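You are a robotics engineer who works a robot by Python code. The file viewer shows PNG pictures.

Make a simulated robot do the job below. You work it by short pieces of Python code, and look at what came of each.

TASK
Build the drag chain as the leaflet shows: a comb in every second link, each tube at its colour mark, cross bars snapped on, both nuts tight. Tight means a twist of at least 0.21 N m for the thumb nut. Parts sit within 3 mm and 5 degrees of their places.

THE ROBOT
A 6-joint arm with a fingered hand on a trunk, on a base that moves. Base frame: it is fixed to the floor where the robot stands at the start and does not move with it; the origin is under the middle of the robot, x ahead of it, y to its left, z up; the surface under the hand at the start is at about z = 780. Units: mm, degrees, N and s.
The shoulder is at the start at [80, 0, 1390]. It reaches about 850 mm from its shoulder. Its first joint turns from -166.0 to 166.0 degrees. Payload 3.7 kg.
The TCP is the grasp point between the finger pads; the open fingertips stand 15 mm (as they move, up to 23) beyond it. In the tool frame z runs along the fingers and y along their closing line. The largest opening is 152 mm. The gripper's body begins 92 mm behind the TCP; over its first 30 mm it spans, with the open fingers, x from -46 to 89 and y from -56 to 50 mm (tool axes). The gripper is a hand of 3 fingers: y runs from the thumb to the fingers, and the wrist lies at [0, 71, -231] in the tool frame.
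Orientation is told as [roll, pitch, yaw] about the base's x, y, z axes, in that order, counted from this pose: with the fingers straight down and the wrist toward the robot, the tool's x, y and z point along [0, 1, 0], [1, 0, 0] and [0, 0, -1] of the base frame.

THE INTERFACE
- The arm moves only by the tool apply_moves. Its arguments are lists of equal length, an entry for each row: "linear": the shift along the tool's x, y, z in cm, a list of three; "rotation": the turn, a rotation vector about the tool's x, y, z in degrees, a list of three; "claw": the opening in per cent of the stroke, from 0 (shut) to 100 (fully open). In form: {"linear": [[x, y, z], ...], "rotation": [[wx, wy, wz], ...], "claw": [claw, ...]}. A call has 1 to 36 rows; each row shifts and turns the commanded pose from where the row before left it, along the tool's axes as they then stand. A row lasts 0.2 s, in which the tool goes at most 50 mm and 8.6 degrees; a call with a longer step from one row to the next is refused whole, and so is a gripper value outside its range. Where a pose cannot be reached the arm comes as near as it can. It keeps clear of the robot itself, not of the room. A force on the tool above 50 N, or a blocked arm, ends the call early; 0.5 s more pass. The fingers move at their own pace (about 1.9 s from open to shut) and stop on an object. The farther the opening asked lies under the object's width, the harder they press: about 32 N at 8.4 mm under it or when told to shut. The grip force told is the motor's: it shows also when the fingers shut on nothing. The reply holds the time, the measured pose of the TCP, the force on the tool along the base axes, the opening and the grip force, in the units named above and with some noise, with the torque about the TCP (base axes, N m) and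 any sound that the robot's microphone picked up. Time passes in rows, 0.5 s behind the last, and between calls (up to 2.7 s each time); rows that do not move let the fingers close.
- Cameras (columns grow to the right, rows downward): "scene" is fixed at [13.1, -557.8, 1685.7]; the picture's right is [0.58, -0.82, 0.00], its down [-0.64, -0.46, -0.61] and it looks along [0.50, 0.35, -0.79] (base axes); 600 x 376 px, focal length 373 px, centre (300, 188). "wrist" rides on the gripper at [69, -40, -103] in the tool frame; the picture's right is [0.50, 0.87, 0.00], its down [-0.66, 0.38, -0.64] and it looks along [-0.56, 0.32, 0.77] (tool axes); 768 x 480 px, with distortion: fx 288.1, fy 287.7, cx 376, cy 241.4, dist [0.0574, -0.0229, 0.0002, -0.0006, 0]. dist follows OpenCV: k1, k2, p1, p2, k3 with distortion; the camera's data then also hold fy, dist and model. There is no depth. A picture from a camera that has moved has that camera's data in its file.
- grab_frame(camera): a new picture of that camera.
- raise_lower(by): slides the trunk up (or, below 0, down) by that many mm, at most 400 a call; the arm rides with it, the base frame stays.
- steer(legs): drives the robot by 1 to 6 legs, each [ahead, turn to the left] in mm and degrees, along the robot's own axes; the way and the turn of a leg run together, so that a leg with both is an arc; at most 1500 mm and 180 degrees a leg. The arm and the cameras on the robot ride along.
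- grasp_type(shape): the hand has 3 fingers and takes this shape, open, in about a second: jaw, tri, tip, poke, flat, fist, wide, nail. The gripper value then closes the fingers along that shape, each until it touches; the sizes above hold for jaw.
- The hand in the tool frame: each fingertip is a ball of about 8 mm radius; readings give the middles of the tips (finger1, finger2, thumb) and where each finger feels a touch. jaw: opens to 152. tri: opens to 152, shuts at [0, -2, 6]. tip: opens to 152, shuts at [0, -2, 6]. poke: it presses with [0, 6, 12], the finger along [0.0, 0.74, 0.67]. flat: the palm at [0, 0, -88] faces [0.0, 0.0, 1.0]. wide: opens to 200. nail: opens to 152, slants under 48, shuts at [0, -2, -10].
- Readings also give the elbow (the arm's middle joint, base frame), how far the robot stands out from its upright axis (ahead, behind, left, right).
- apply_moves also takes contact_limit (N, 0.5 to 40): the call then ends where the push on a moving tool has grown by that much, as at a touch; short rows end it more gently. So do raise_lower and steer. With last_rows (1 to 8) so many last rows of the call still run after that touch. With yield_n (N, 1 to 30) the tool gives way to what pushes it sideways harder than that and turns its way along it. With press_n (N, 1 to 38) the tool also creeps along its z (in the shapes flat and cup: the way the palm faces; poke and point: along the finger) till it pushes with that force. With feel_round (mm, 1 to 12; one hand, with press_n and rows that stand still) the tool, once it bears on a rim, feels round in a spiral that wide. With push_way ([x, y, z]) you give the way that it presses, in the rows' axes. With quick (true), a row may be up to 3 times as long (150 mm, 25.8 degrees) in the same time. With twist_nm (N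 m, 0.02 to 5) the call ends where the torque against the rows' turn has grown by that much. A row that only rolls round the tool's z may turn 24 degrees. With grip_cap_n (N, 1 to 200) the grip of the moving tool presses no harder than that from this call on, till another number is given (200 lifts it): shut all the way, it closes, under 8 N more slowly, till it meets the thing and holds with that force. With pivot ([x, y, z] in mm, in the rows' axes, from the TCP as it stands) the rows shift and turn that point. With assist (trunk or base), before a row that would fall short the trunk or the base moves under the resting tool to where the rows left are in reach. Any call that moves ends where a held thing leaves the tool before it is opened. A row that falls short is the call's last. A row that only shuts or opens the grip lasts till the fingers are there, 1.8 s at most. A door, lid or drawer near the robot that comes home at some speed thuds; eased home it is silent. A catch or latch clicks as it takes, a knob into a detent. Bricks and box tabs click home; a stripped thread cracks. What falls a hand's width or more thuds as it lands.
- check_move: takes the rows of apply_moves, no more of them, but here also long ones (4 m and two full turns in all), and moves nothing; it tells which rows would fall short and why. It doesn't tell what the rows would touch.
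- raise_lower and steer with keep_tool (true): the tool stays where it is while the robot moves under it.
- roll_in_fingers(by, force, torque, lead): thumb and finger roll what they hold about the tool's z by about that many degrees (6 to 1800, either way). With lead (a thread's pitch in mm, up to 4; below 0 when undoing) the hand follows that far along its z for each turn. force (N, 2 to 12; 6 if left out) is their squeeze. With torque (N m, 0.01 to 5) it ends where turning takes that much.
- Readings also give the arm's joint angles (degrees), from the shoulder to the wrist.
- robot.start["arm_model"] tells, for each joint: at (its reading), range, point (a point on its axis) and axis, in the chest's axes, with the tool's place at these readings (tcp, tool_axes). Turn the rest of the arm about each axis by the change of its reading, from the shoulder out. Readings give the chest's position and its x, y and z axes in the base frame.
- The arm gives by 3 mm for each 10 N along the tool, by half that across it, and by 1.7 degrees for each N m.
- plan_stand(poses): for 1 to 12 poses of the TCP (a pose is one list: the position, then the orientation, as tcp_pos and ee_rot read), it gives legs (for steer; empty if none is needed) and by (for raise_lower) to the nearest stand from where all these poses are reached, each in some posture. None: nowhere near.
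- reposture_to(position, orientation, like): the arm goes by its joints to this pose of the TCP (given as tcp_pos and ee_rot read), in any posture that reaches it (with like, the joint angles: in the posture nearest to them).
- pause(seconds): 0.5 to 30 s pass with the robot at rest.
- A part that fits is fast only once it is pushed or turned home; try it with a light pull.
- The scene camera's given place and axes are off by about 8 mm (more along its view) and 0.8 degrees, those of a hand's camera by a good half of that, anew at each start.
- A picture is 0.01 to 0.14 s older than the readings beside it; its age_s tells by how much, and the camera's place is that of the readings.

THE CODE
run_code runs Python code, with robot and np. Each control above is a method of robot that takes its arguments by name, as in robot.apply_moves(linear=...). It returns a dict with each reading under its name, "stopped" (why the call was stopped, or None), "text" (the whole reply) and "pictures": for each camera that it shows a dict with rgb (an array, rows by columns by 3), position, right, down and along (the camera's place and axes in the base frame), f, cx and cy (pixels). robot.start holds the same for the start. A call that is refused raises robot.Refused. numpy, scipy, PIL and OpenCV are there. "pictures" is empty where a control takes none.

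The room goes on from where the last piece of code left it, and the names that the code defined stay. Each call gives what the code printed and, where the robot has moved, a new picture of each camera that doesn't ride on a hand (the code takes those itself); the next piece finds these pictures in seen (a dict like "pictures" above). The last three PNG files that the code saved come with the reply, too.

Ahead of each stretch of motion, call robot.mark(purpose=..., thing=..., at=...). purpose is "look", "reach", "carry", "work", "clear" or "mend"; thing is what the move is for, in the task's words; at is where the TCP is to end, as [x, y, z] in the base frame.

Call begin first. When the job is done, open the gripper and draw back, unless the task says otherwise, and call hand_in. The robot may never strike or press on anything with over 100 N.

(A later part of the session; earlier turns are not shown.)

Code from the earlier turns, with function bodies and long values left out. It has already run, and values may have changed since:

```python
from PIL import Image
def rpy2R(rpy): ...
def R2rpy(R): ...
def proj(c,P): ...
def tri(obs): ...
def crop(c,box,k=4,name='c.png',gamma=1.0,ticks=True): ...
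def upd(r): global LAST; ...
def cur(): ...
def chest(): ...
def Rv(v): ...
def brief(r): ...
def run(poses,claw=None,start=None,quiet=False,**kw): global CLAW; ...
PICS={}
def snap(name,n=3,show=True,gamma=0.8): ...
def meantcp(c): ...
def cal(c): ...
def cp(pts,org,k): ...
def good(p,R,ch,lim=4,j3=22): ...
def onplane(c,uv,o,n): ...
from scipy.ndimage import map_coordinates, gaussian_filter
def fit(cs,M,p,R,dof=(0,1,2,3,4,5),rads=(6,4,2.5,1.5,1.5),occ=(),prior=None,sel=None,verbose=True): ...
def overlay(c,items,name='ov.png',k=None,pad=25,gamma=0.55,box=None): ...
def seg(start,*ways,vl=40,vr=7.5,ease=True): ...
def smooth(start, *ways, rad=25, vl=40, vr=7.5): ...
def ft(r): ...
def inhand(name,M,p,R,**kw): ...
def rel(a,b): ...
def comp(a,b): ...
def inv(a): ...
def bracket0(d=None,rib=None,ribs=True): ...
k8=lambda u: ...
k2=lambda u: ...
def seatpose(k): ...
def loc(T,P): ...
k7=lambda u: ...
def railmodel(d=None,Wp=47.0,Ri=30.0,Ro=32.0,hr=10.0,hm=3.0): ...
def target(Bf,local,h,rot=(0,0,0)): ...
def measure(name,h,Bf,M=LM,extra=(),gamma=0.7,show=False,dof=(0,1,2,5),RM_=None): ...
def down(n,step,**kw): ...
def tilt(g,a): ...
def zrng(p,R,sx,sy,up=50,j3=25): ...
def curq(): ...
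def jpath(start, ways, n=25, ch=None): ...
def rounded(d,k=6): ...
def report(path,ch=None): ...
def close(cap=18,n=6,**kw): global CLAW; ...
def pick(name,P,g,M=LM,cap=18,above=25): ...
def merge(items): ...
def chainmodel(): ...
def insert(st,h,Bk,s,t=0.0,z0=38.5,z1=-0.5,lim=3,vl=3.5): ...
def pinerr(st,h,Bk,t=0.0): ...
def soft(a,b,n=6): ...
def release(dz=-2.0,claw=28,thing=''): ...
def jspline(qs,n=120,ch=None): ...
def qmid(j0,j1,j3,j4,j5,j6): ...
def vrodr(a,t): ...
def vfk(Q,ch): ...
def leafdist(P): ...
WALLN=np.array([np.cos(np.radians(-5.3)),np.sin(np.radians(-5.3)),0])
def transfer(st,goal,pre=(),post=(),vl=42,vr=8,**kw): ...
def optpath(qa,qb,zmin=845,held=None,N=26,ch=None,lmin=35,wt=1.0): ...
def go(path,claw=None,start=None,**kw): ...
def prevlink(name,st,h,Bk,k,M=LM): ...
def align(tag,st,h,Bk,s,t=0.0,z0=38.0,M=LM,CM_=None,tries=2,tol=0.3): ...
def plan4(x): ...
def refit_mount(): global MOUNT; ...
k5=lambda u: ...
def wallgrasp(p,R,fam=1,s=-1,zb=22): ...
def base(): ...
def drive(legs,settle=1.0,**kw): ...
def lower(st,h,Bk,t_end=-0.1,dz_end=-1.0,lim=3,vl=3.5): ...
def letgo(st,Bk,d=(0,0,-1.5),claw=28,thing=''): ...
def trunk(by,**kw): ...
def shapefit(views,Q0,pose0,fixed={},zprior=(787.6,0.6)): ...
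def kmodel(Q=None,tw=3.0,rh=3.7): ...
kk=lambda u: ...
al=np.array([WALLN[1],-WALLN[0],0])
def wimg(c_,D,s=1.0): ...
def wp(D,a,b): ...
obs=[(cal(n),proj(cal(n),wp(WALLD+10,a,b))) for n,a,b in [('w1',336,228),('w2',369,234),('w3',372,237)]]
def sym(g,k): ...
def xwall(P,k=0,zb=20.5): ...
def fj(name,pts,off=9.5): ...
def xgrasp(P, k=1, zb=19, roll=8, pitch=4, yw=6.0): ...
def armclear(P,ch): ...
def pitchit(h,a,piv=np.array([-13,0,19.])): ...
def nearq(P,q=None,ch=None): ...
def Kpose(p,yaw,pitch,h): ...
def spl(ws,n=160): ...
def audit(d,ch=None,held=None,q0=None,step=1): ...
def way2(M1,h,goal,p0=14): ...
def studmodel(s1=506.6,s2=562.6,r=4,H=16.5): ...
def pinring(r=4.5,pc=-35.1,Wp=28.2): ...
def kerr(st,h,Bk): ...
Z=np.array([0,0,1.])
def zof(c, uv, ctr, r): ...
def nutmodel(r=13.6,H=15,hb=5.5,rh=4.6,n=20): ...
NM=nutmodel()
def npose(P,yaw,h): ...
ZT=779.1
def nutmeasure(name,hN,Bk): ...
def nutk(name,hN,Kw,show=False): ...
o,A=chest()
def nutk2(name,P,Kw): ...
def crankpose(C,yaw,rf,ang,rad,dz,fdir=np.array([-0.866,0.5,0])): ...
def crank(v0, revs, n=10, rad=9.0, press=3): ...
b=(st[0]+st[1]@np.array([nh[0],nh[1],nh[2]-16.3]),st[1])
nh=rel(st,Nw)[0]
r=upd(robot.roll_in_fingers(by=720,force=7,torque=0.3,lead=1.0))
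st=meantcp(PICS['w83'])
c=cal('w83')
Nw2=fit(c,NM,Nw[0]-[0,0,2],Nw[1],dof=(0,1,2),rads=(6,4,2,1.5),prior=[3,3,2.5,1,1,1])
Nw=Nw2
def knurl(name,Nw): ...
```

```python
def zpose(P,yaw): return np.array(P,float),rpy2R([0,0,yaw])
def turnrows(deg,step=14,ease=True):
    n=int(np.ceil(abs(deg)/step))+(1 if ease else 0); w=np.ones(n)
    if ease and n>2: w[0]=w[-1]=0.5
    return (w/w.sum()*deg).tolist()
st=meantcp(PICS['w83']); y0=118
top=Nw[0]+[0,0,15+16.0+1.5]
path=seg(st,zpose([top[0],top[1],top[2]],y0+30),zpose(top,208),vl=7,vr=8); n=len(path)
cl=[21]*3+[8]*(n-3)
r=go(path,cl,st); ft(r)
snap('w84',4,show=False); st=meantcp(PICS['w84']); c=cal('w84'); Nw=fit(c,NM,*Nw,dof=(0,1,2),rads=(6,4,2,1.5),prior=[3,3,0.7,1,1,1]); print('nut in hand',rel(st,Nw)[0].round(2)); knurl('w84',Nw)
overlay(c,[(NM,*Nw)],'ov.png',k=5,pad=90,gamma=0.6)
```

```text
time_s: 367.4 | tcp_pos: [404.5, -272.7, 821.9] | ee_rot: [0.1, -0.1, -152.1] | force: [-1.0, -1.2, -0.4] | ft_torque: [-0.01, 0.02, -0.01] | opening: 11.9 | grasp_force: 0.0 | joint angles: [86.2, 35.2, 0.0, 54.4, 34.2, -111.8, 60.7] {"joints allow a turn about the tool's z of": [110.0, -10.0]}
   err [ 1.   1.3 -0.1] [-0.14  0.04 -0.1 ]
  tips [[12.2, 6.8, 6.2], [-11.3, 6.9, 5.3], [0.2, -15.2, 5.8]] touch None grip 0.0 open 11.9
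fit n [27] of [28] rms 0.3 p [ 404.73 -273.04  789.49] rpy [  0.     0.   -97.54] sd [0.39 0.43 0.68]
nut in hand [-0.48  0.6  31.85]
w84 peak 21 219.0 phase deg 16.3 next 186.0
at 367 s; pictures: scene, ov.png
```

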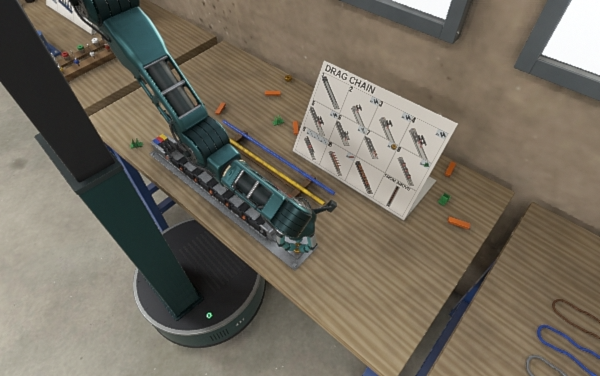

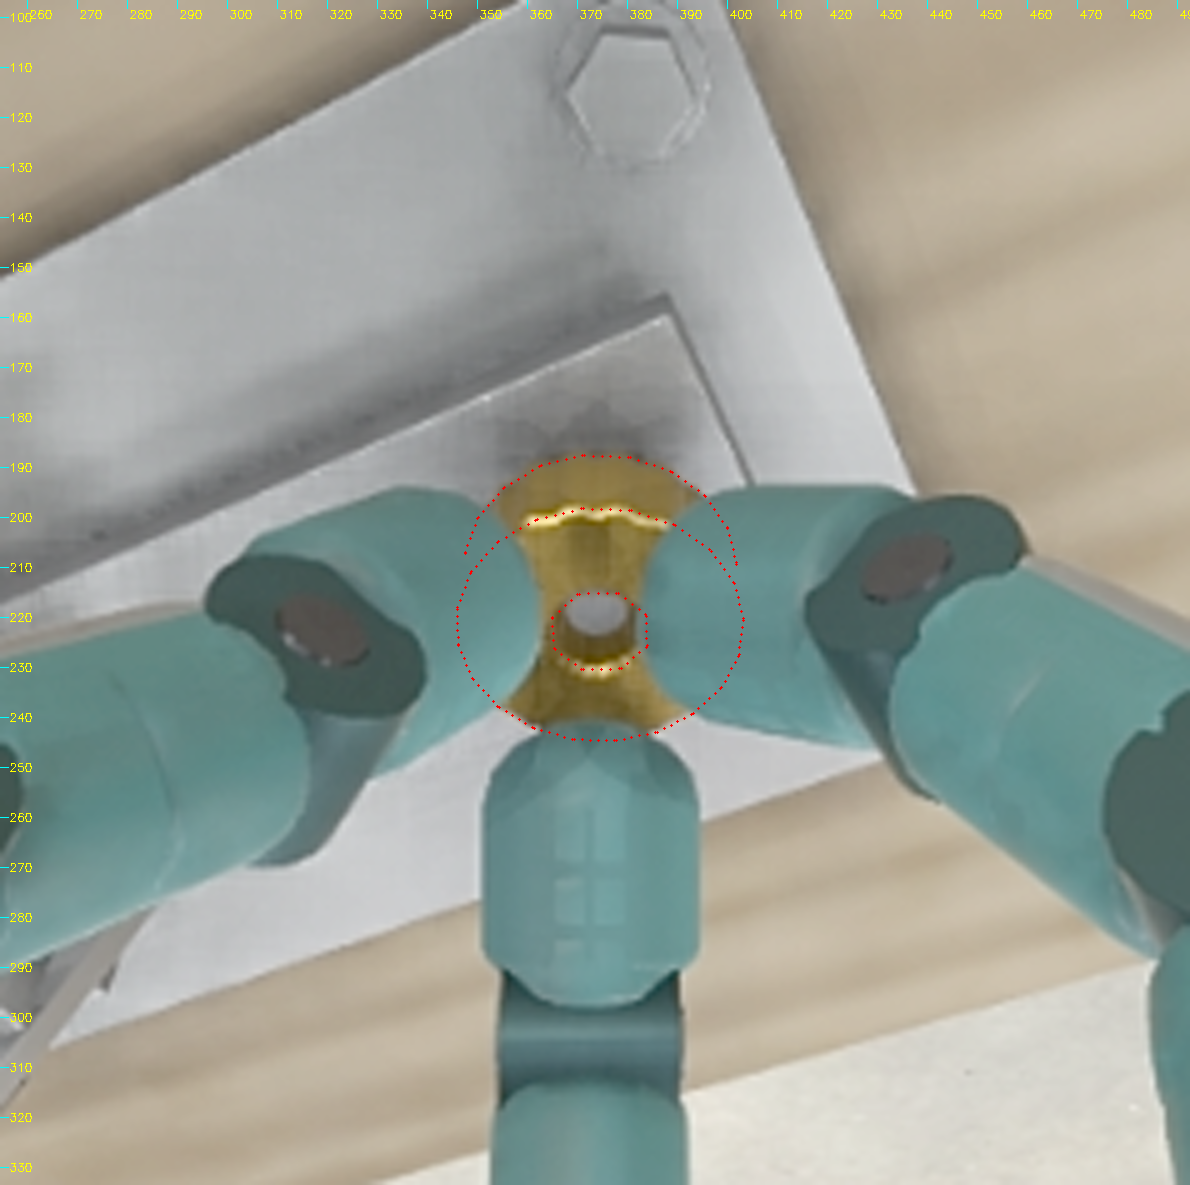

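```python
def pressturn(deg,press=8,claw=8,pre=2,step=14,**kw):
    W=[[0,0,0]]*pre+[[0,0,float(x)] for x in turnrows(deg,step)]
    r=upd(robot.apply_moves(linear=[[0,0,0]]*len(W),rotation=W,claw=[claw]*len(W),press_n=press,**kw)); brief(r); ft(r); return r
r=pressturn(99,pre=3)
snap('w85',4,show=False); st=meantcp(PICS['w85']); c=cal('w85'); Nw2=fit(c,NM,*Nw,dof=(0,1,2),rads=(6,4,2,1.5),prior=[3,3,1.5,1,1,1]); print('nut in hand',rel(st,Nw2)[0].round(2))
Image.fromarray(np.hstack([crop(PICS[n],(345,180,405,250),12,None,0.7,False) for n in ('w84','w85')])).save('c.png')
```

```text
time_s: 370.2 | tcp_pos: [403.2, -272.8, 820.8] | ee_rot: [0.1, -0.1, 109.0] | force: [-3.4, 2.0, 7.2] | ft_torque: [0.08, 0.0, 0.04] | opening: 12.2 | grasp_force: 0.0 | joint angles: [82.5, 15.0, 0.0, 87.6, 16.0, -66.0, 155.0] {'touch': [[10.0, 8.0, 17.0], [-9.7, 4.9, 15.2], None], "joints allow a turn about the tool's z of": [10.0, -120.0]}
  tips [[12.9, 6.9, 5.6], [-11.3, 5.8, 4.8], [0.2, -15.2, 5.8]] touch [[10.0, 8.0, 17.0], [-9.7, 4.9, 15.2], None] grip 0.0 open 12.2
fit n [30] of [30] rms 0.27 p [ 404.37 -272.92  789.09] rpy [  0.     0.   -97.54] sd [0.7  0.52 1.25]
nut in hand [-1.39  0.08 31.45]
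at 370 s; pictures: scene, c.png
```

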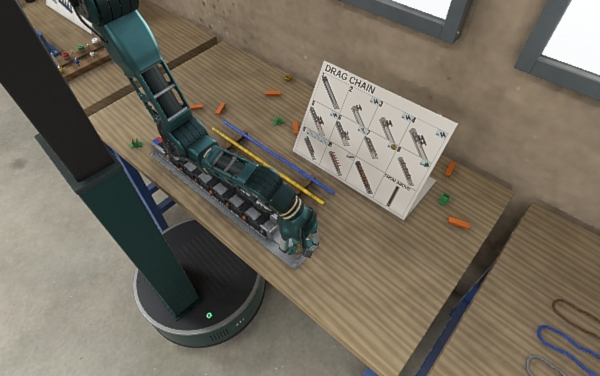

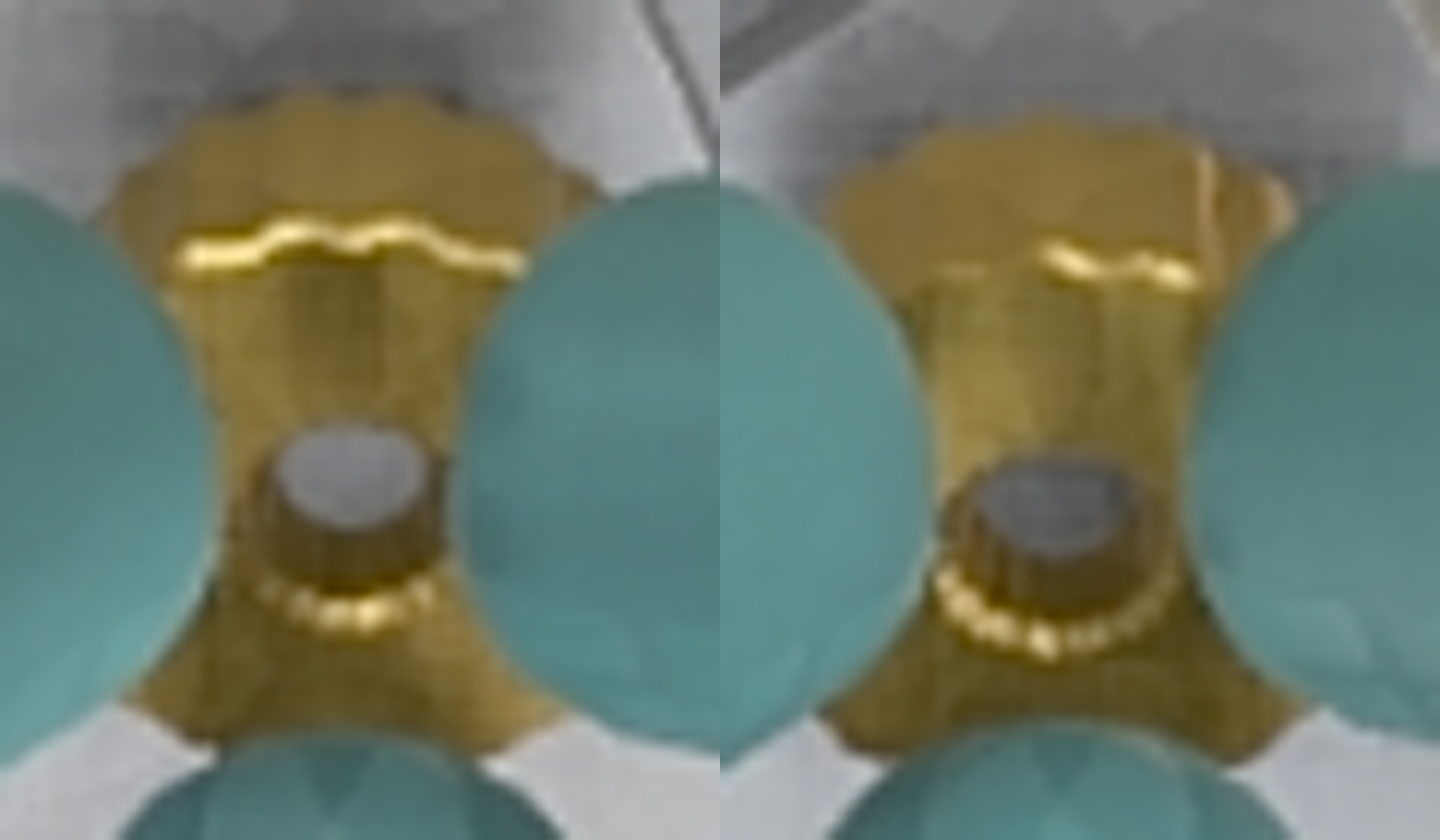

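```python
def swingback(deg,lift=5.5,claw=7,step=22):
    W=[[0,0,0]]+[[0,0,-float(x)] for x in turnrows(deg,step)]; L=[[0,0,-lift/10]]+[[0,0,0]]*(len(W)-1)
    r=upd(robot.apply_moves(linear=L,rotation=W,claw=[claw]*len(W))); return r
CLAW=7
for i in range(3):
    r=swingback(99); print('  back',r['tcp_pos'],r['force'],r.get('touch'))
    r=pressturn(99,claw=7,pre=2)
snap('w86',4,show=False); st=meantcp(PICS['w86']); c=cal('w86'); Nw3=fit(c,NM,*Nw2,dof=(0,1,2),rads=(6,4,2,1.5),prior=[3,3,1.5,1,1,1]); print('nut in hand',rel(st,Nw3)[0].round(2))
Image.fromarray(np.hstack([crop(PICS[n],(345,180,405,250),12,None,0.7,False) for n in ('w85','w86')])).save('c.png')
```

```text
back [405.7, -272.9, 820.9] [-0.1, 0.3, -0.1] None
time_s: 374.7 | tcp_pos: [404.2, -274.8, 821.6] | ee_rot: [0.5, 0.3, 108.8] | force: [-2.4, 0.1, 8.8] | ft_torque: [0.05, 0.1, 0.01] | opening: 10.0 | grasp_force: 0.1 | joint angles: [82.3, 14.8, 0.0, 88.0, 15.7, -65.6, 155.1] {'touch': [[8.8, 7.8, 15.5], [-9.9, 5.8, 16.0], None], "joints allow a turn about the tool's z of": [10.0, -120.0]}
  tips [[11.5, 6.7, 6.1], [-10.5, 6.6, 6.2], [-0.1, -13.8, 6.2]] touch [[8.8, 7.8, 15.5], [-9.9, 5.8, 16.0], None] grip 0.1 open 10.0
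  back [404.4, -272.0, 822.8] [0.7, 0.1, -0.4] None
time_s: 379.3 | tcp_pos: [404.5, -275.4, 821.5] | ee_rot: [0.5, 0.3, 109.0] | force: [-1.2, -2.5, 6.4] | ft_torque: [0.0, 0.03, 0.03] | opening: 10.8 | grasp_force: 0.1 | joint angles: [82.3, 14.5, 0.0, 88.3, 15.8, -65.5, 155.1] {'touch': [[9.0, 8.3, 15.0], [-10.1, 7.4, 14.4], None], "joints allow a turn about the tool's z of": [10.0, -110.0]}
  tips [[11.5, 6.7, 6.1], [-12.0, 7.0, 6.2], [-0.1, -13.8, 6.2]] touch [[9.0, 8.3, 15.0], [-10.1, 7.4, 14.4], None] grip 0.1 open 10.8
  back [405.6, -272.8, 823.5] [-0.1, -0.5, -0.3] None
time_s: 384.0 | tcp_pos: [404.9, -273.9, 818.5] | ee_rot: [0.4, 0.2, 108.6] | force: [-0.8, -0.3, 7.8] | ft_torque: [0.07, 0.05, 0.01] | opening: 11.0 | grasp_force: 0.1 | joint angles: [82.3, 14.7, 0.0, 88.0, 15.6, -65.4, 155.4] {'touch': [[8.7, 7.5, 14.2], [-9.7, 5.8, 15.3], None], "joints allow a turn about the tool's z of": [10.0, -120.0]}
  tips [[10.7, 6.5, 5.8], [-12.3, 7.9, 6.0], [-0.1, -13.8, 6.2]] touch [[8.7, 7.5, 14.2], [-9.7, 5.8, 15.3], None] grip 0.1 open 11.0
fit n [15] of [15] rms 0.18 p [ 404.15 -273.67  788.92] rpy [  0.     0.   -97.54] sd [0.73 0.7  1.42]
nut in hand [-0.37  0.31 30.05]
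at 384 s; pictures: scene, c.png
```

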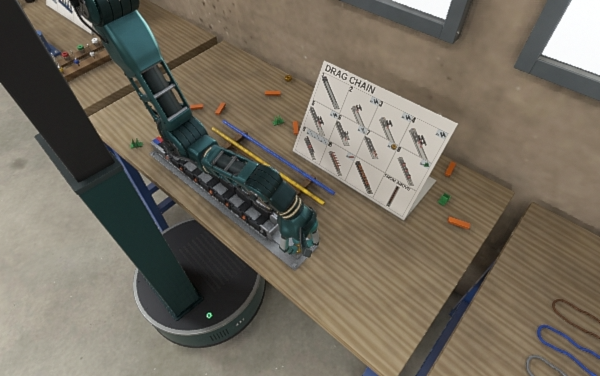

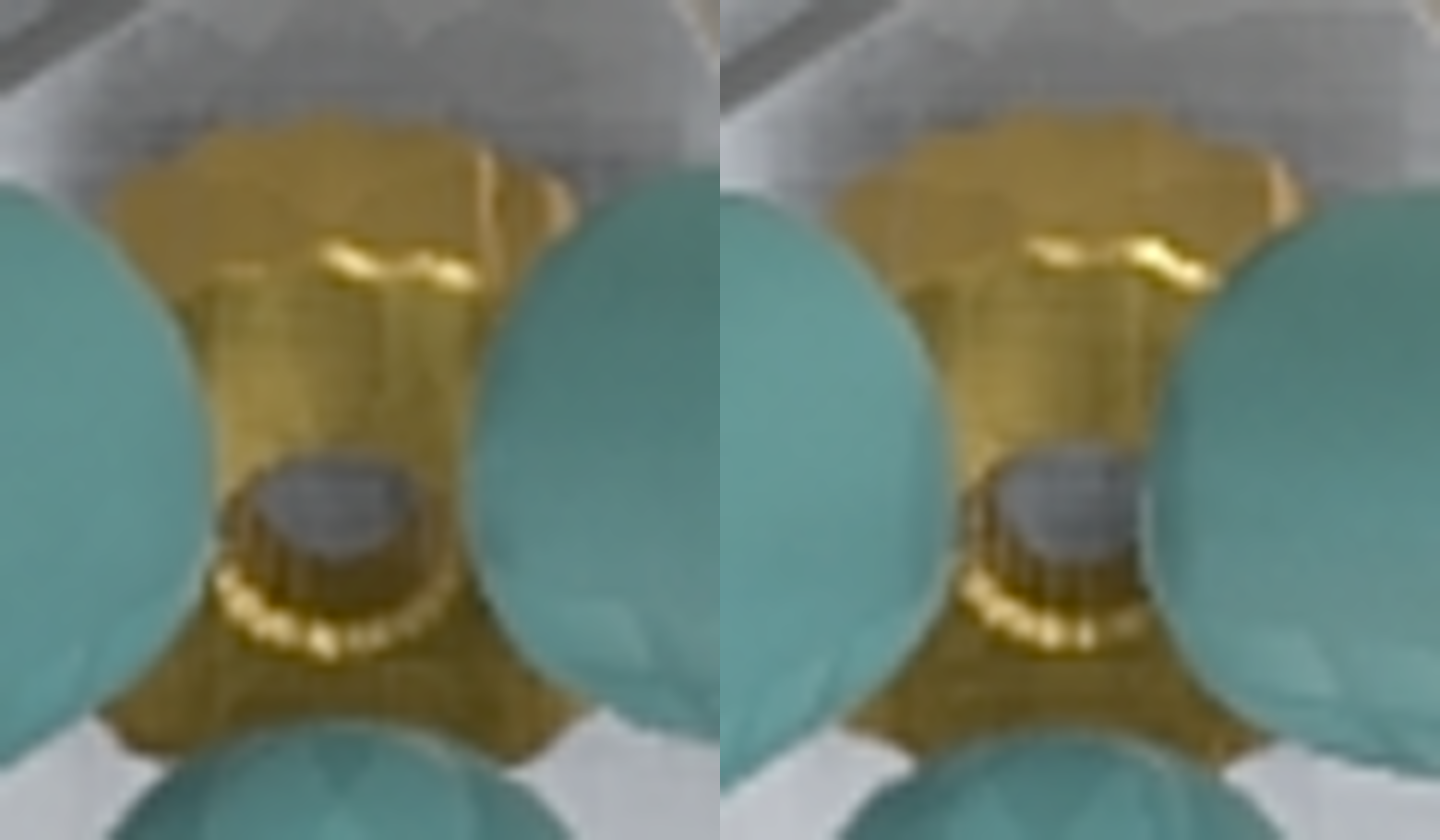

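```python
W=[[0,0,0]]+[[0,0,-float(x)] for x in turnrows(99,22)]; L=[[0,0,-0.5]]+[[0,0,0]]*(len(W)-1)
r=upd(robot.apply_moves(linear=L,rotation=W,claw=[7]+[24]*(len(W)-1))); CLAW=24; brief(r)
snap('w87',4,show=False); st=meantcp(PICS['w87']); c=cal('w87'); Nw=fit(c,NM,*Nw3,dof=(0,1,2),rads=(6,4,2,1.5),prior=[3,3,2.5,1,1,1]); nh=rel(st,Nw)[0]; print('nut in hand',nh.round(2))
b=(st[0]+st[1]@np.array([nh[0],nh[1],nh[2]-17.0]),st[1])
r=run(soft(st,b,5),24,start=st)
snap('w88',4,show=False); st=meantcp(PICS['w88']); c=cal('w88'); Nw=fit(c,NM,*Nw,dof=(0,1,2),rads=(6,4,2,1.5),prior=[3,3,2.5,1,1,1]); nh=rel(st,Nw)[0]; print('nut in hand',nh.round(2))
overlay(c,[(NM,*Nw)],'ov.png',k=5,pad=90,gamma=0.6)
```

```text
time_s: 385.8 | tcp_pos: [404.5, -270.7, 820.7] | ee_rot: [-0.1, -0.1, -152.3] | force: [0.7, 0.2, -0.1] | ft_torque: [-0.03, 0.0, 0.02] | opening: 36.1 | grasp_force: 0.1 | joint angles: [86.1, 34.7, 0.0, 55.3, 34.1, -111.9, 61.1] {"joints allow a turn about the tool's z of": [110.0, -10.0]}
fit n [74] of [74] rms 0.28 p [ 404.73 -272.28  788.54] rpy [  0.     0.   -97.54] sd [0.23 0.48 0.76]
nut in hand [ 0.3   0.76 32.06]
time_s: 387.1 | tcp_pos: [404.5, -272.7, 805.2] | ee_rot: [-0.1, -0.2, -152.6] | force: [0.0, 0.5, -0.3] | ft_torque: [0.01, 0.0, 0.01] | opening: 36.1 | grasp_force: 0.1 | joint angles: [86.2, 35.9, 0.0, 49.6, 33.2, -108.0, 58.7] {"joints allow a turn about the tool's z of": [110.0, -230.0]}
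   err [-0.3 -0.4 -0.3] [-0.03  0.03 -0.24]
fit n [69] of [70] rms 0.29 p [ 405.07 -272.46  787.84] rpy [  0.     0.   -97.54] sd [0.24 0.49 0.7 ]
nut in hand [-0.37 -0.71 17.14]
at 387 s; pictures: scene, ov.png
```

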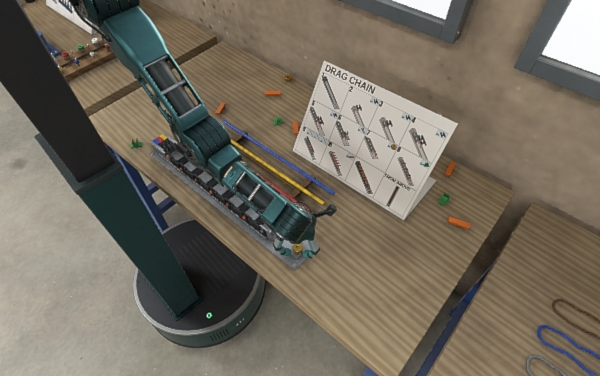

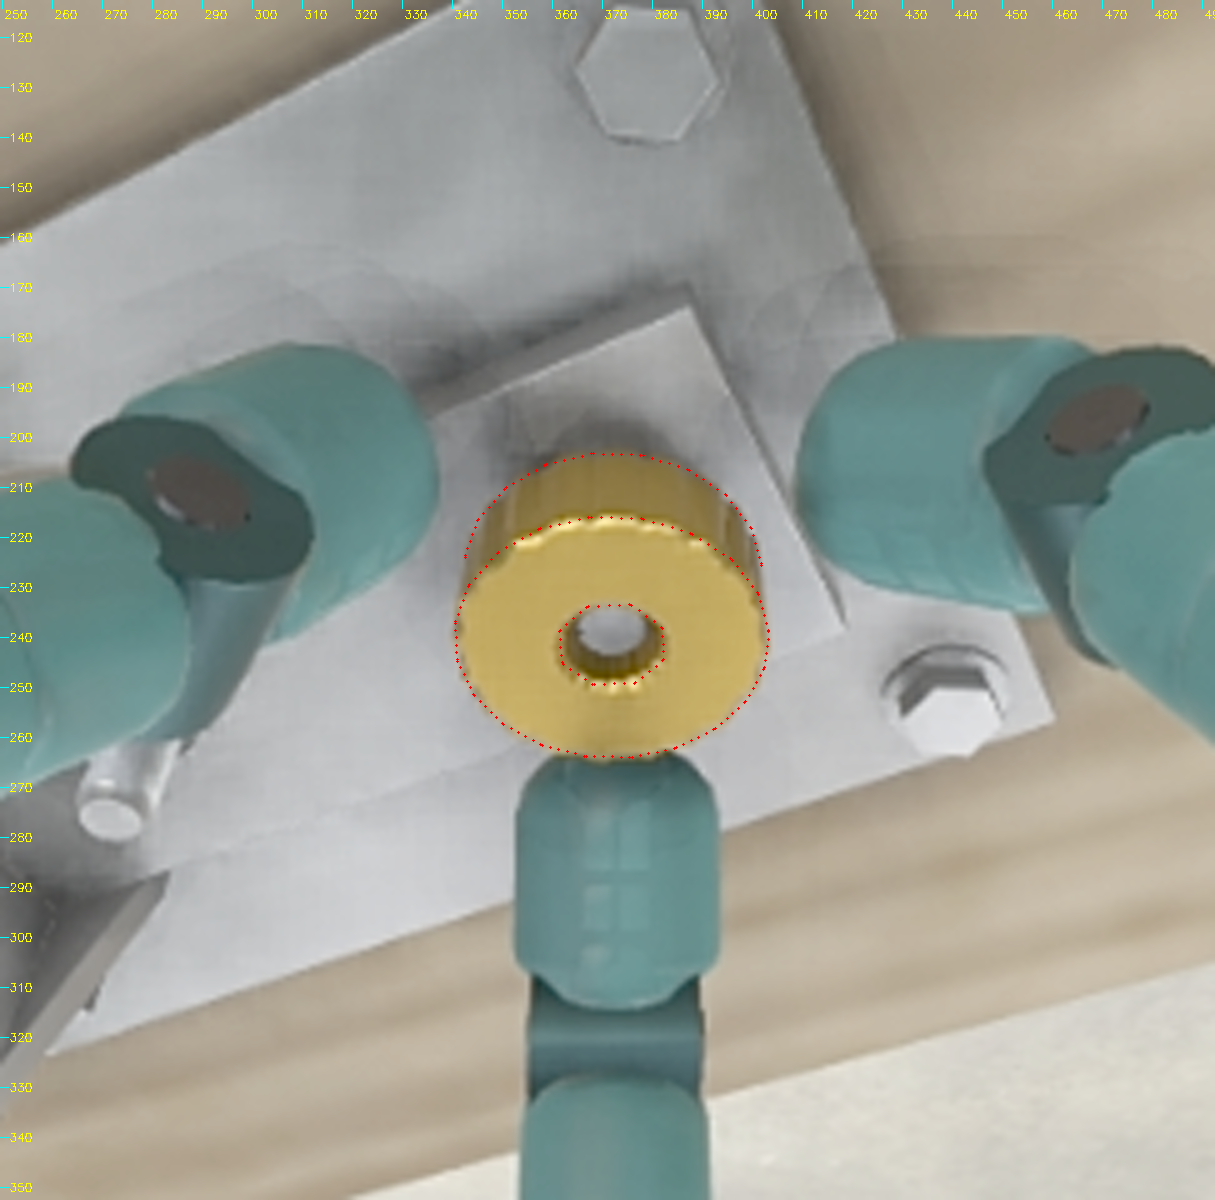

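```python
def sidestroke(deg,cap=14,tw=0.13,step=12):
    global CLAW
    r=upd(robot.apply_moves(linear=[[0,0,0]]*2,rotation=[[0,0,0]]*2,claw=[0]*2,grip_cap_n=cap)); CLAW=0
    W=[[0,0,float(x)] for x in turnrows(deg,step)]
    r=upd(robot.apply_moves(linear=[[0,0,0]]*len(W),rotation=W,claw=[0]*len(W),twist_nm=tw))
    print(r['time_s'],r['tcp_pos'],r['ee_rot'],'F',r['force'],'T',r['ft_torque'],'grip',r['grasp_force'],r['stopped'],{k:v for k,v in r.items() if 'sound' in k or 'heard' in k}); return r
def sideback(deg,dz=0.35,claw=21,step=22):
    global CLAW
    W=[[0,0,0],[0,0,-6.]]+[[0,0,-float(x)] for x in turnrows(deg-6,step,False)]; L=[[0,0,0],[0,0,dz/10]]+[[0,0,0]]*(len(W)-2)
    CLAW=claw; return upd(robot.apply_moves(linear=L,rotation=W,claw=[claw]*len(W)))
for i in range(7):
    r=sidestroke(102)
    if r['stopped']: break
    sideback(102)
print(r['text'])
```

```text
390.6 [403.7, -275.3, 805.9] [-0.2, 0.2, 118.6] F [-1.4, 0.2, -0.3] T [0.04, -0.06, -0.1] grip 13.8 stopped in row 10: the torque grew by the amount asked; the commanded pose is now the measured one {}
time_s: 390.6
tcp_pos: [403.7, -275.3, 805.9]
ee_rot: [-0.2, 0.2, 118.6]
force: [-1.4, 0.2, -0.3]
ft_torque: [0.04, -0.06, -0.1]
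opening: 21.8
grasp_force: 13.8
shape: tip
fingertips: [[16.0, 8.2, 5.7], [-16.5, 10.4, 5.6], [0.4, -17.4, 6.8]]
touch: [[10.3, 6.4, 6.9], [-12.2, 6.8, 6.5], [-2.0, -13.5, 6.5]]
joint angles: [84.2, 15.6, 0.0, 83.4, 23.7, -66.3, 142.1]
elbow: [396.6, 50.7, 1030.9]
joints allow a turn about the tool's z of: [20.0, -320.0]
trunk travel left (down, up): [-709.0, 131.0]
robot x, y, heading: [333.1, 191.3, -11.8]
stands out: [268.0, 268.0, 304.0, 547.0]
chest position: [331.9, 192.1, 1348.7]
chest axes: [[0.9786, -0.2058, 0.0003], [0.2058, 0.9786, 0.0006], [-0.0004, -0.0005, 1.0]]
stopped in row 10: the torque grew by the amount asked; the commanded pose is now the measured one
at 391 s; pictures: scene
```

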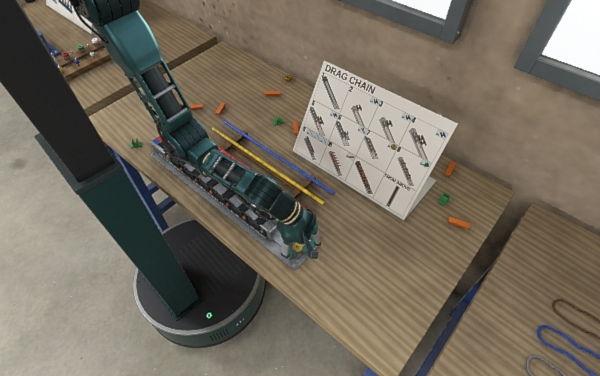

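```python
def creep(deg,step=2,cap=22,tw=0.3,still=1):
    n=int(round(deg/step)); W=[[0,0,float(step)]]*n+[[0,0,0]]*still
    r=upd(robot.apply_moves(linear=[[0,0,0]]*len(W),rotation=W,claw=[0]*len(W),twist_nm=tw,grip_cap_n=cap))
    print(r['time_s'],r['tcp_pos'],r['ee_rot'],'F',r['force'],'T',r['ft_torque'],'grip',r['grasp_force'],r['stopped'],[k for k in r if k not in LASTKEYS]); ft(r); return r
LASTKEYS=set(r.keys())
r=creep(6)
if r['ft_torque'][2]<0.2 and not r['stopped']: r=creep(6)
```

```text
391.8 [403.5, -275.3, 805.8] [-0.2, 0.0, 112.9] F [-2.8, -1.2, -0.7] T [0.02, -0.03, 0.22] grip 22.0 None []
  tips [[14.7, 9.4, 5.9], [-16.5, 10.4, 5.6], [0.3, -18.5, 5.3]] touch [[11.0, 7.3, 5.1], [-12.1, 7.3, 5.8], [-1.5, -13.3, 4.9]] grip 22.0 open 21.6
at 392 s; pictures: scene
```

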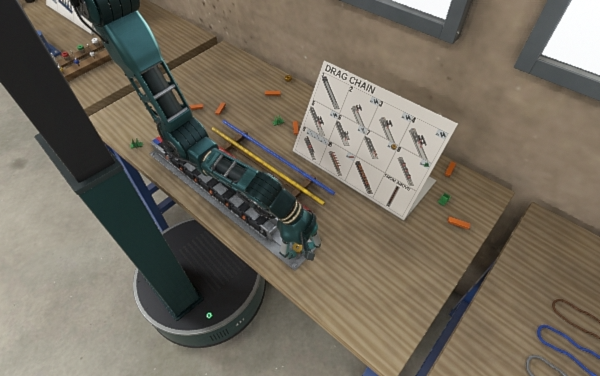

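```python
snap('w89',3,show=False)
r=creep(4,still=2)
snap('w90',3,show=False)
st=meantcp(PICS['w90']); c=cal('w90'); Nw=fit(c,NM,*Nw,dof=(0,1,2),rads=(6,4,2,1.5),prior=[3,3,2.5,1,1,1]); print('nut in hand',rel(st,Nw)[0].round(2))
Image.fromarray(np.hstack([crop(PICS[n],(335,185,415,275),9,None,0.7,False) for n in ('w89','w90')])).save('c.png')
```

```text
393.0 [403.3, -275.3, 805.8] [-0.4, -0.1, 109.2] F [-3.1, -1.1, 0.3] T [-0.02, 0.01, 0.28] grip 22.5 None ['mean force']
  tips [[14.7, 9.4, 5.9], [-16.5, 10.4, 5.6], [0.3, -18.5, 5.3]] touch [[10.2, 8.5, 5.8], [-13.3, 6.9, 5.7], [-1.0, -12.7, 5.3]] grip 22.5 open 21.5
fit n [44] of [44] rms 0.27 p [ 404.65 -274.08  787.79] rpy [  0.     0.   -97.54] sd [0.55 0.41 0.85]
nut in hand [-1.42  0.42 17.04]
at 393 s; pictures: scene, c.png
```

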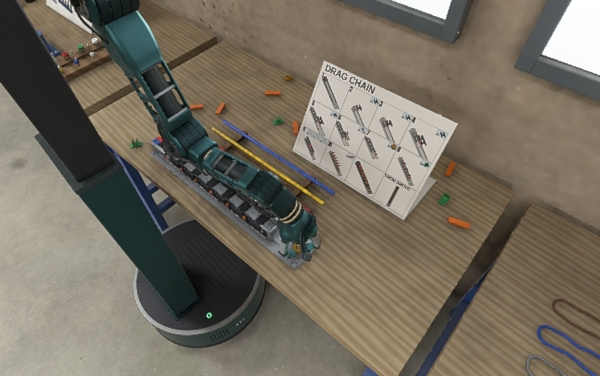

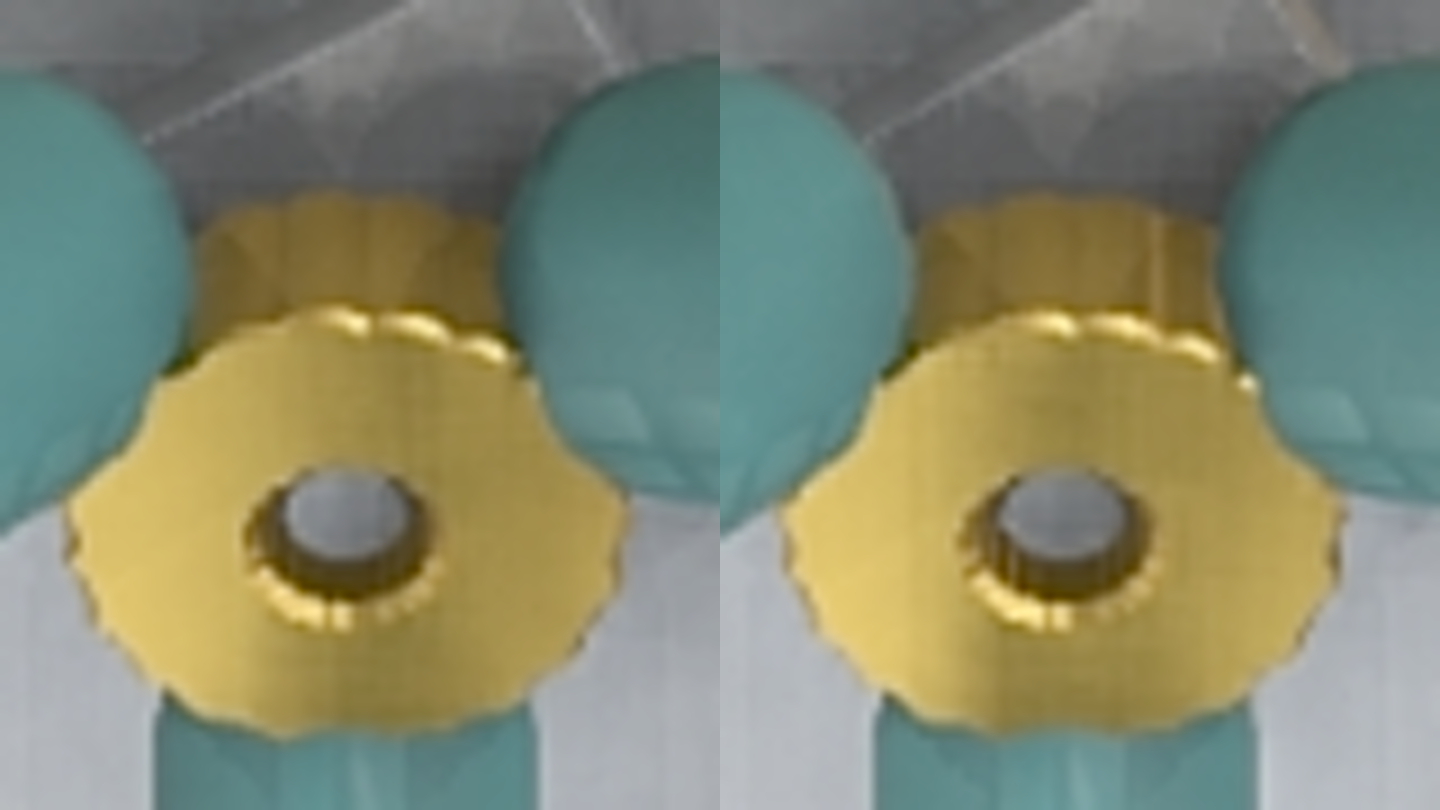

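```python
r=creep(3,step=1.5,cap=25,still=1)
st=cur()
robot.mark(purpose='clear',thing='thumb nut',at=(st[0]+[0,0,40]).round(1).tolist())
r=run([st],27,start=st,quiet=True); print(r['ft_torque'],r['force'])
N2=np.array([999.,181,ZT])
for y in (165,180,190,200,210,220):
    g=(N2+[0,0,16],rpy2R([0,0,y])); print(y,armclear(g,chest()),[zrng(*g,411,176,30,j) for j in (12,25)])
```

```text
394.1 [403.3, -275.4, 805.7] [-0.2, -0.3, 106.3] F [-5.3, -1.4, 0.9] T [0.01, 0.0, 0.33] grip 24.8 None []
  tips [[14.7, 9.4, 5.9], [-16.5, 10.4, 5.6], [0.0, -17.0, 4.7]] touch [[11.2, 8.1, 4.6], [-13.8, 7.4, 6.3], [-0.9, -12.5, 4.7]] grip 24.8 open 21.7
[0.02, 0.0, -0.01] [0.5, -0.6, 0.1]
165 [] ['L1180-1330', 'L1180-1330']
180 [] ['----------', '----------']
190 [] ['R1240-1340', 'R1240-1330']
200 [] ['R1180-1330', 'R1180-1320']
210 [] ['R1180-1320', 'R1180-1310']
220 [] ['R1180-1310', 'R1180-1300']
at 396 s; pictures: scene
```

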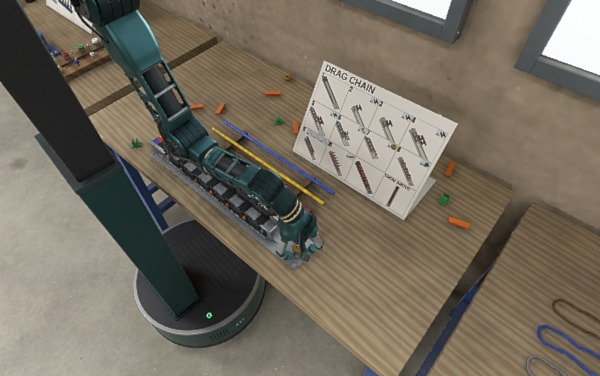

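```python
def wp(D,a,b): return WALLN*D+al*(-600+a)+[0,0,1100-b]
X2=tri([(cal(n),o_[1]) for n,o_ in zip(('w1','w2','w3'),obs)]); print(X2,X2[0]@WALLN)
c=cal('w47'); N2=onplane(c,cp([(597,457)],(688,120),12),Z*(ZT+15),Z)[0]-[0,0,15]; print(N2,N2@WALLN)
st=cur(); Hn=(N2+[-4,0,16+19+38],rpy2R([0,0,160]))
print(armclear(Hn,chest()))
path=transfer(st,Hn,pre=[(st[0]+[0,0,30],st[1])],post=[(Hn[0]+[-35,0,8],Hn[1])],zmin=838,lmin=45,vr=8.4,vl=48)
for p_ in path[::3]: print(p_[0].round(),R2rpy(p_[1]).round(),[x[3:7] for x in armclear(p_,chest())][:1])
```

```text
(array([1082.78965288,  156.93845824,  847.16594828]), [1.39, 1.65, 2.43]) 1063.6639027315252
[998.38931955 184.8759621  779.1       ] 977.043802652144
[([-16.0, 43.0, 0.0, 46.0, -19.0, -53.0, -150.0], 'wrist', [928.0, 209.0, 1083.0], 'leaf-axis', np.float64(285.0), 'leaf hand', np.float64(221.0), 'wall', np.float64(11.0))]
low z [816, 835, 842, 842, 839, 838, 839, 841, 843, 838, 840, 839, 848, 842, 839] leaf 41.0 wall 46.0 elbow z 1006.0 tilt 72.0 q [ -16.  -14.   65.  -17. -104. -153.] [ 82.  34. 126.  21. -62. 159.]
rows 53 feasible True
[ 407. -272.  828.] [  0.  -1. 108.] [('leaf-axis', np.float64(394.0), 'leaf hand', np.float64(243.0))]
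[ 449. -247.  856.] [  6.  -4. 131.] [('leaf-axis', np.float64(378.0), 'leaf hand', np.float64(207.0))]
[ 488. -218.  865.] [ 10.  -9. 155.] [('leaf-axis', np.float64(348.0), 'leaf hand', np.float64(162.0))]
[ 527. -183.  868.] [ 12. -15. 179.] [('leaf-axis', np.float64(315.0), 'leaf hand', np.float64(125.0))]
[ 567. -144.  868.] [  15.  -20. -158.] [('leaf-axis', np.float64(286.0), 'leaf hand', np.float64(91.0))]
[ 607. -101.  869.] [  19.  -25. -135.] [('leaf-axis', np.float64(271.0), 'leaf hand', np.float64(62.0))]
[648. -59. 871.] [  24.  -30. -113.] [('leaf-axis', np.float64(273.0), 'leaf hand', np.float64(65.0))]
[692. -20. 875.] [ 30. -37. -93.] [('leaf-axis', np.float64(279.0), 'leaf hand', np.float64(44.0))]
[743.  10. 881.] [ 35. -47. -74.] [('leaf-axis', np.float64(269.0), 'leaf hand', np.float64(41.0))]
[794.  34. 888.] [ 34. -59. -52.] [('leaf-axis', np.float64(244.0), 'leaf hand', np.float64(48.0))]
[840.  52. 894.] [ 13. -70. -12.] [('leaf-axis', np.float64(208.0), 'leaf hand', np.float64(54.0))]
[879.  69. 896.] [-30. -68.  48.] [('leaf-axis', np.float64(169.0), 'leaf hand', np.float64(53.0))]
[908.  86. 893.] [-45. -55.  82.] [('leaf-axis', np.float64(138.0), 'leaf hand', np.float64(48.0))]
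[930. 104. 885.] [-45. -39. 101.] [('leaf-axis', np.float64(124.0), 'leaf hand', np.float64(50.0))]
[946. 124. 876.] [-38. -23. 116.] [('leaf-axis', np.float64(137.0), 'leaf hand', np.float64(78.0))]
[955. 145. 867.] [-26. -11. 131.] [('leaf-axis', np.float64(182.0), 'leaf hand', np.float64(117.0))]
[959. 169. 862.] [-11.  -3. 148.] [('leaf-axis', np.float64(244.0), 'leaf hand', np.float64(160.0))]
[989. 185. 853.] [ -0.  -0. 160.] [('leaf-axis', np.float64(285.0), 'leaf hand', np.float64(216.0))]
at 396 s; pictures: none, as the robot has not moved
```

```python
WALLD=1062.0
Rg=Rv([0,-2.5,0])@rpy2R([0,0,191.5]); gN=(N2+Rg@np.array([0,0,-16.0]),Rg)
CC=np.array([[89,-40,-122],[79,-57,-122],[89,-40,-92],[79,-57,-92],[0,-63,-48]],float)
print('wall margin',(1063.7-(gN[0]+CC@Rg.T)@WALLN).round(1))
ch3=(np.array([o[0],o[1],1308.]),A); print(armclear(gN,ch3)[0][0],armclear((gN[0]+[-25,0,20],Rg),ch3)[0][0])
Hn=(gN[0]+[-25,0,20+40],Rg); print(armclear(Hn,chest())[0][0])
robot.mark(purpose='reach',thing='thumb nut',at=gN[0].round(1).tolist())
path=transfer(st,Hn,pre=[(st[0]+[0,0,30],st[1])],zmin=838,lmin=45)
r=go(path,26,st)
r=upd(robot.raise_lower(by=-40.)); brief(r); print(chest()[0])
snap('w91',4); st=meantcp(PICS['w91']); c=cal('w91'); Np,_=fit(c,NM,N2,np.eye(3),dof=(0,1,2),rads=(10,7,4,2,1.5),prior=[5,5,1.0,1,1,1]); print(rel(st,(Np,np.eye(3)))[0])
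```

```text
wall margin [28.7 15.3 27.4 14.  29.2]
[-11.0, 40.0, 0.0, 47.0, 11.0, -46.0, 163.0] [-11.0, 34.0, 0.0, 64.0, 9.0, -56.0, 165.0]
[-11.0, 34.0, 0.0, 63.0, 9.0, -56.0, 165.0]
low z [816, 835, 844, 846, 847, 848, 850, 851, 850, 845, 840, 838, 838, 838, 838] leaf 43.0 wall 20.0 elbow z 1006.0 tilt 8.0 q [-11.  -9.  63.   9. -77. 159.] [ 82.  34. 126.  18. -56. 165.]
rows 21 feasible True
time_s: 400.2 | tcp_pos: [977.5, 177.7, 852.7] | ee_rot: [0.9, 2.4, -169.1] | force: [0.3, 0.1, 0.3] | ft_torque: [0.03, 0.0, 0.01] | opening: 38.1 | grasp_force: 0.0 | joint angles: [-10.8, 34.7, 0.0, 61.3, 9.0, -54.5, 165.2] {"joints allow a turn about the tool's z of": [0.0, -60.0]}
   err [ 4.8 -7.2 -2.4] [-0.4  -0.03 -0.63]
time_s: 401.3 | tcp_pos: [978.3, 177.9, 814.0] | ee_rot: [1.1, 2.6, -169.2] | force: [-0.1, -0.5, -0.1] | ft_torque: [-0.01, 0.04, 0.0] | opening: 38.1 | grasp_force: 0.0 | joint angles: [-10.7, 34.7, 0.0, 61.4, 9.0, -54.5, 165.2] {}
[ 332.3  192.1 1308. ]
fit n [48] of [49] rms 0.28 p [1000.16  184.08  778.9 ] rpy [0. 0. 0.] sd [0.28 0.43 0.82]
[ -3.19487208 -21.30106419  35.65533908]
at 401 s; pictures: scene, w91.png
```

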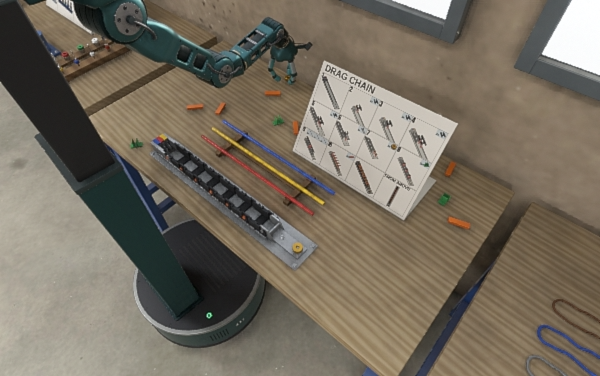

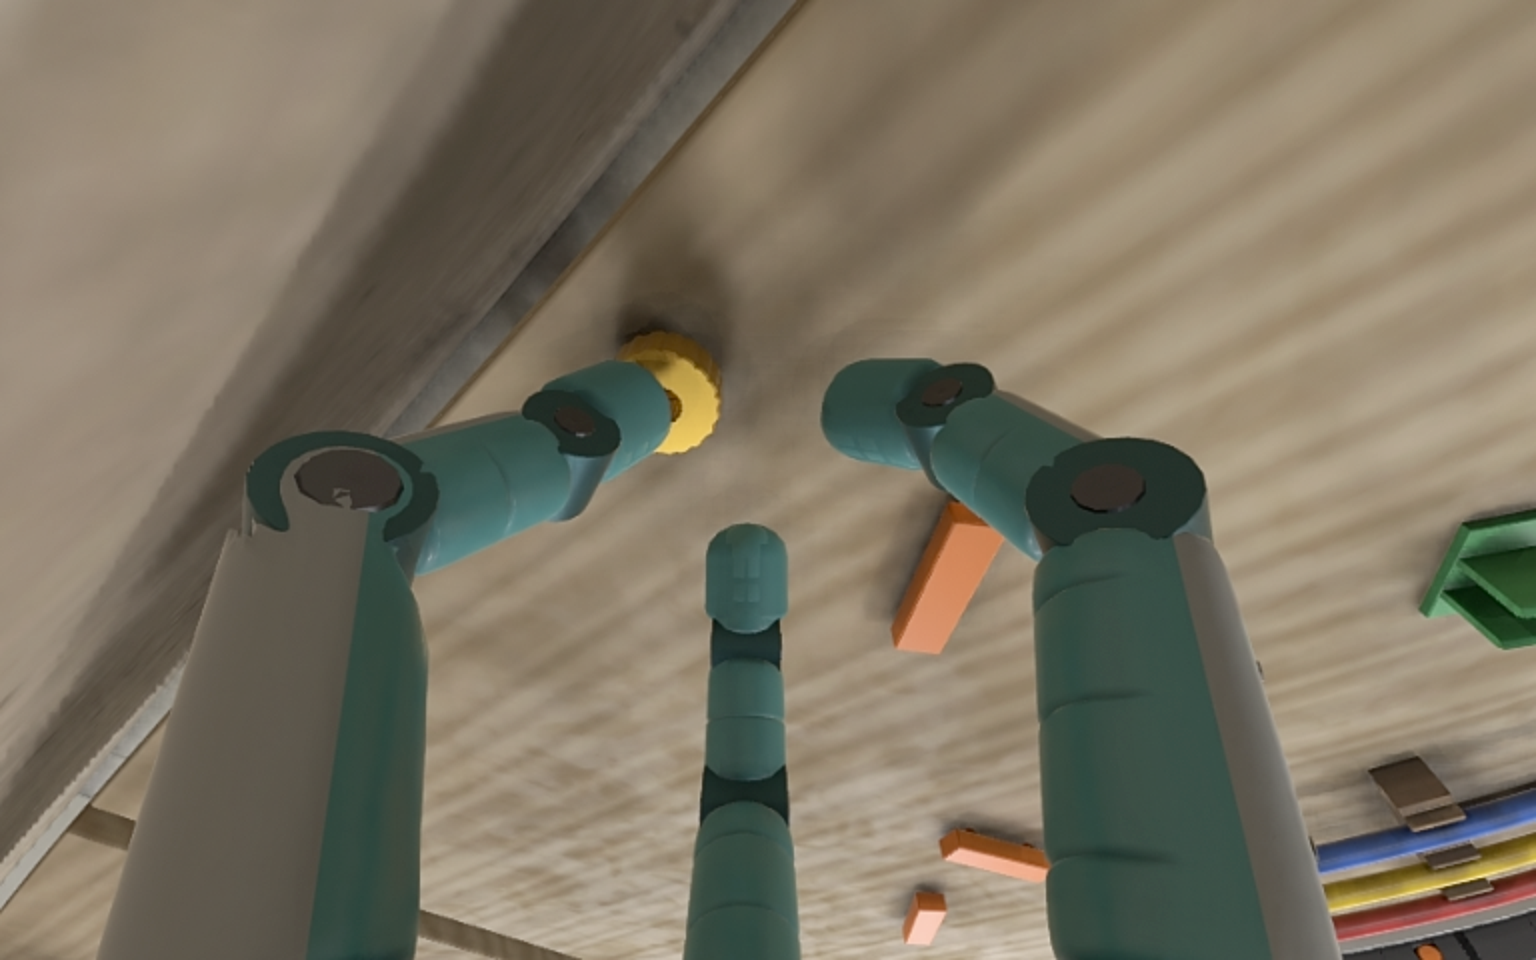

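```python
P=onplane(c,k2([(742,0),(650,120),(520,275),(420,392),(175,672)]),Z*0,Z); print(P.round(),(P@WALLN).round())
gN=(np.array([Np[0],Np[1],ZT])+Rg@np.array([0,0,-16.3]),Rg)
b=(gN[0]+[0,0,19.5],Rg)
r=run(soft(st,b,5),24,start=st,contact_limit=3)
snap('w92',4,show=False); st=meantcp(PICS['w92']); c=cal('w92'); Np,_=fit(c,NM,Np,np.eye(3),dof=(0,1,2),rads=(5,3,2,1.5),prior=[5,5,1.0,1,1,1]); print(rel(st,(Np,np.eye(3)))[0])
overlay(c,[(NM,Np,np.eye(3))],'ov.png',k=4,pad=130,gamma=0.7)
```

```text
[[1074.  123.    0.]
 [1089.  295.    0.]
 [1125.  598.   -0.]
 [1161.  908.   -0.]
 [1310. 2185.    0.]] [1059. 1057. 1065. 1072. 1103.]
time_s: 403.0 | tcp_pos: [1000.9, 184.0, 814.8] | ee_rot: [0.5, 2.4, -168.6] | force: [0.2, 0.1, 0.3] | ft_torque: [0.01, -0.01, 0.06] | opening: 36.7 | grasp_force: 0.0 | joint angles: [-11.3, 40.5, 0.0, 50.8, 10.0, -49.9, 164.4] {"joints allow a turn about the tool's z of": [0.0, -40.0]}
   err [ 1.5 -0.1 -0.1] [-0.01  0.05 -0.11]
fit n [75] of [75] rms 0.32 p [1000.94  183.74  778.79] rpy [0. 0. 0.] sd [0.34 0.42 0.75]
[-0.50707781  1.63903137 35.42431693]
at 403 s; pictures: scene, ov.png
```

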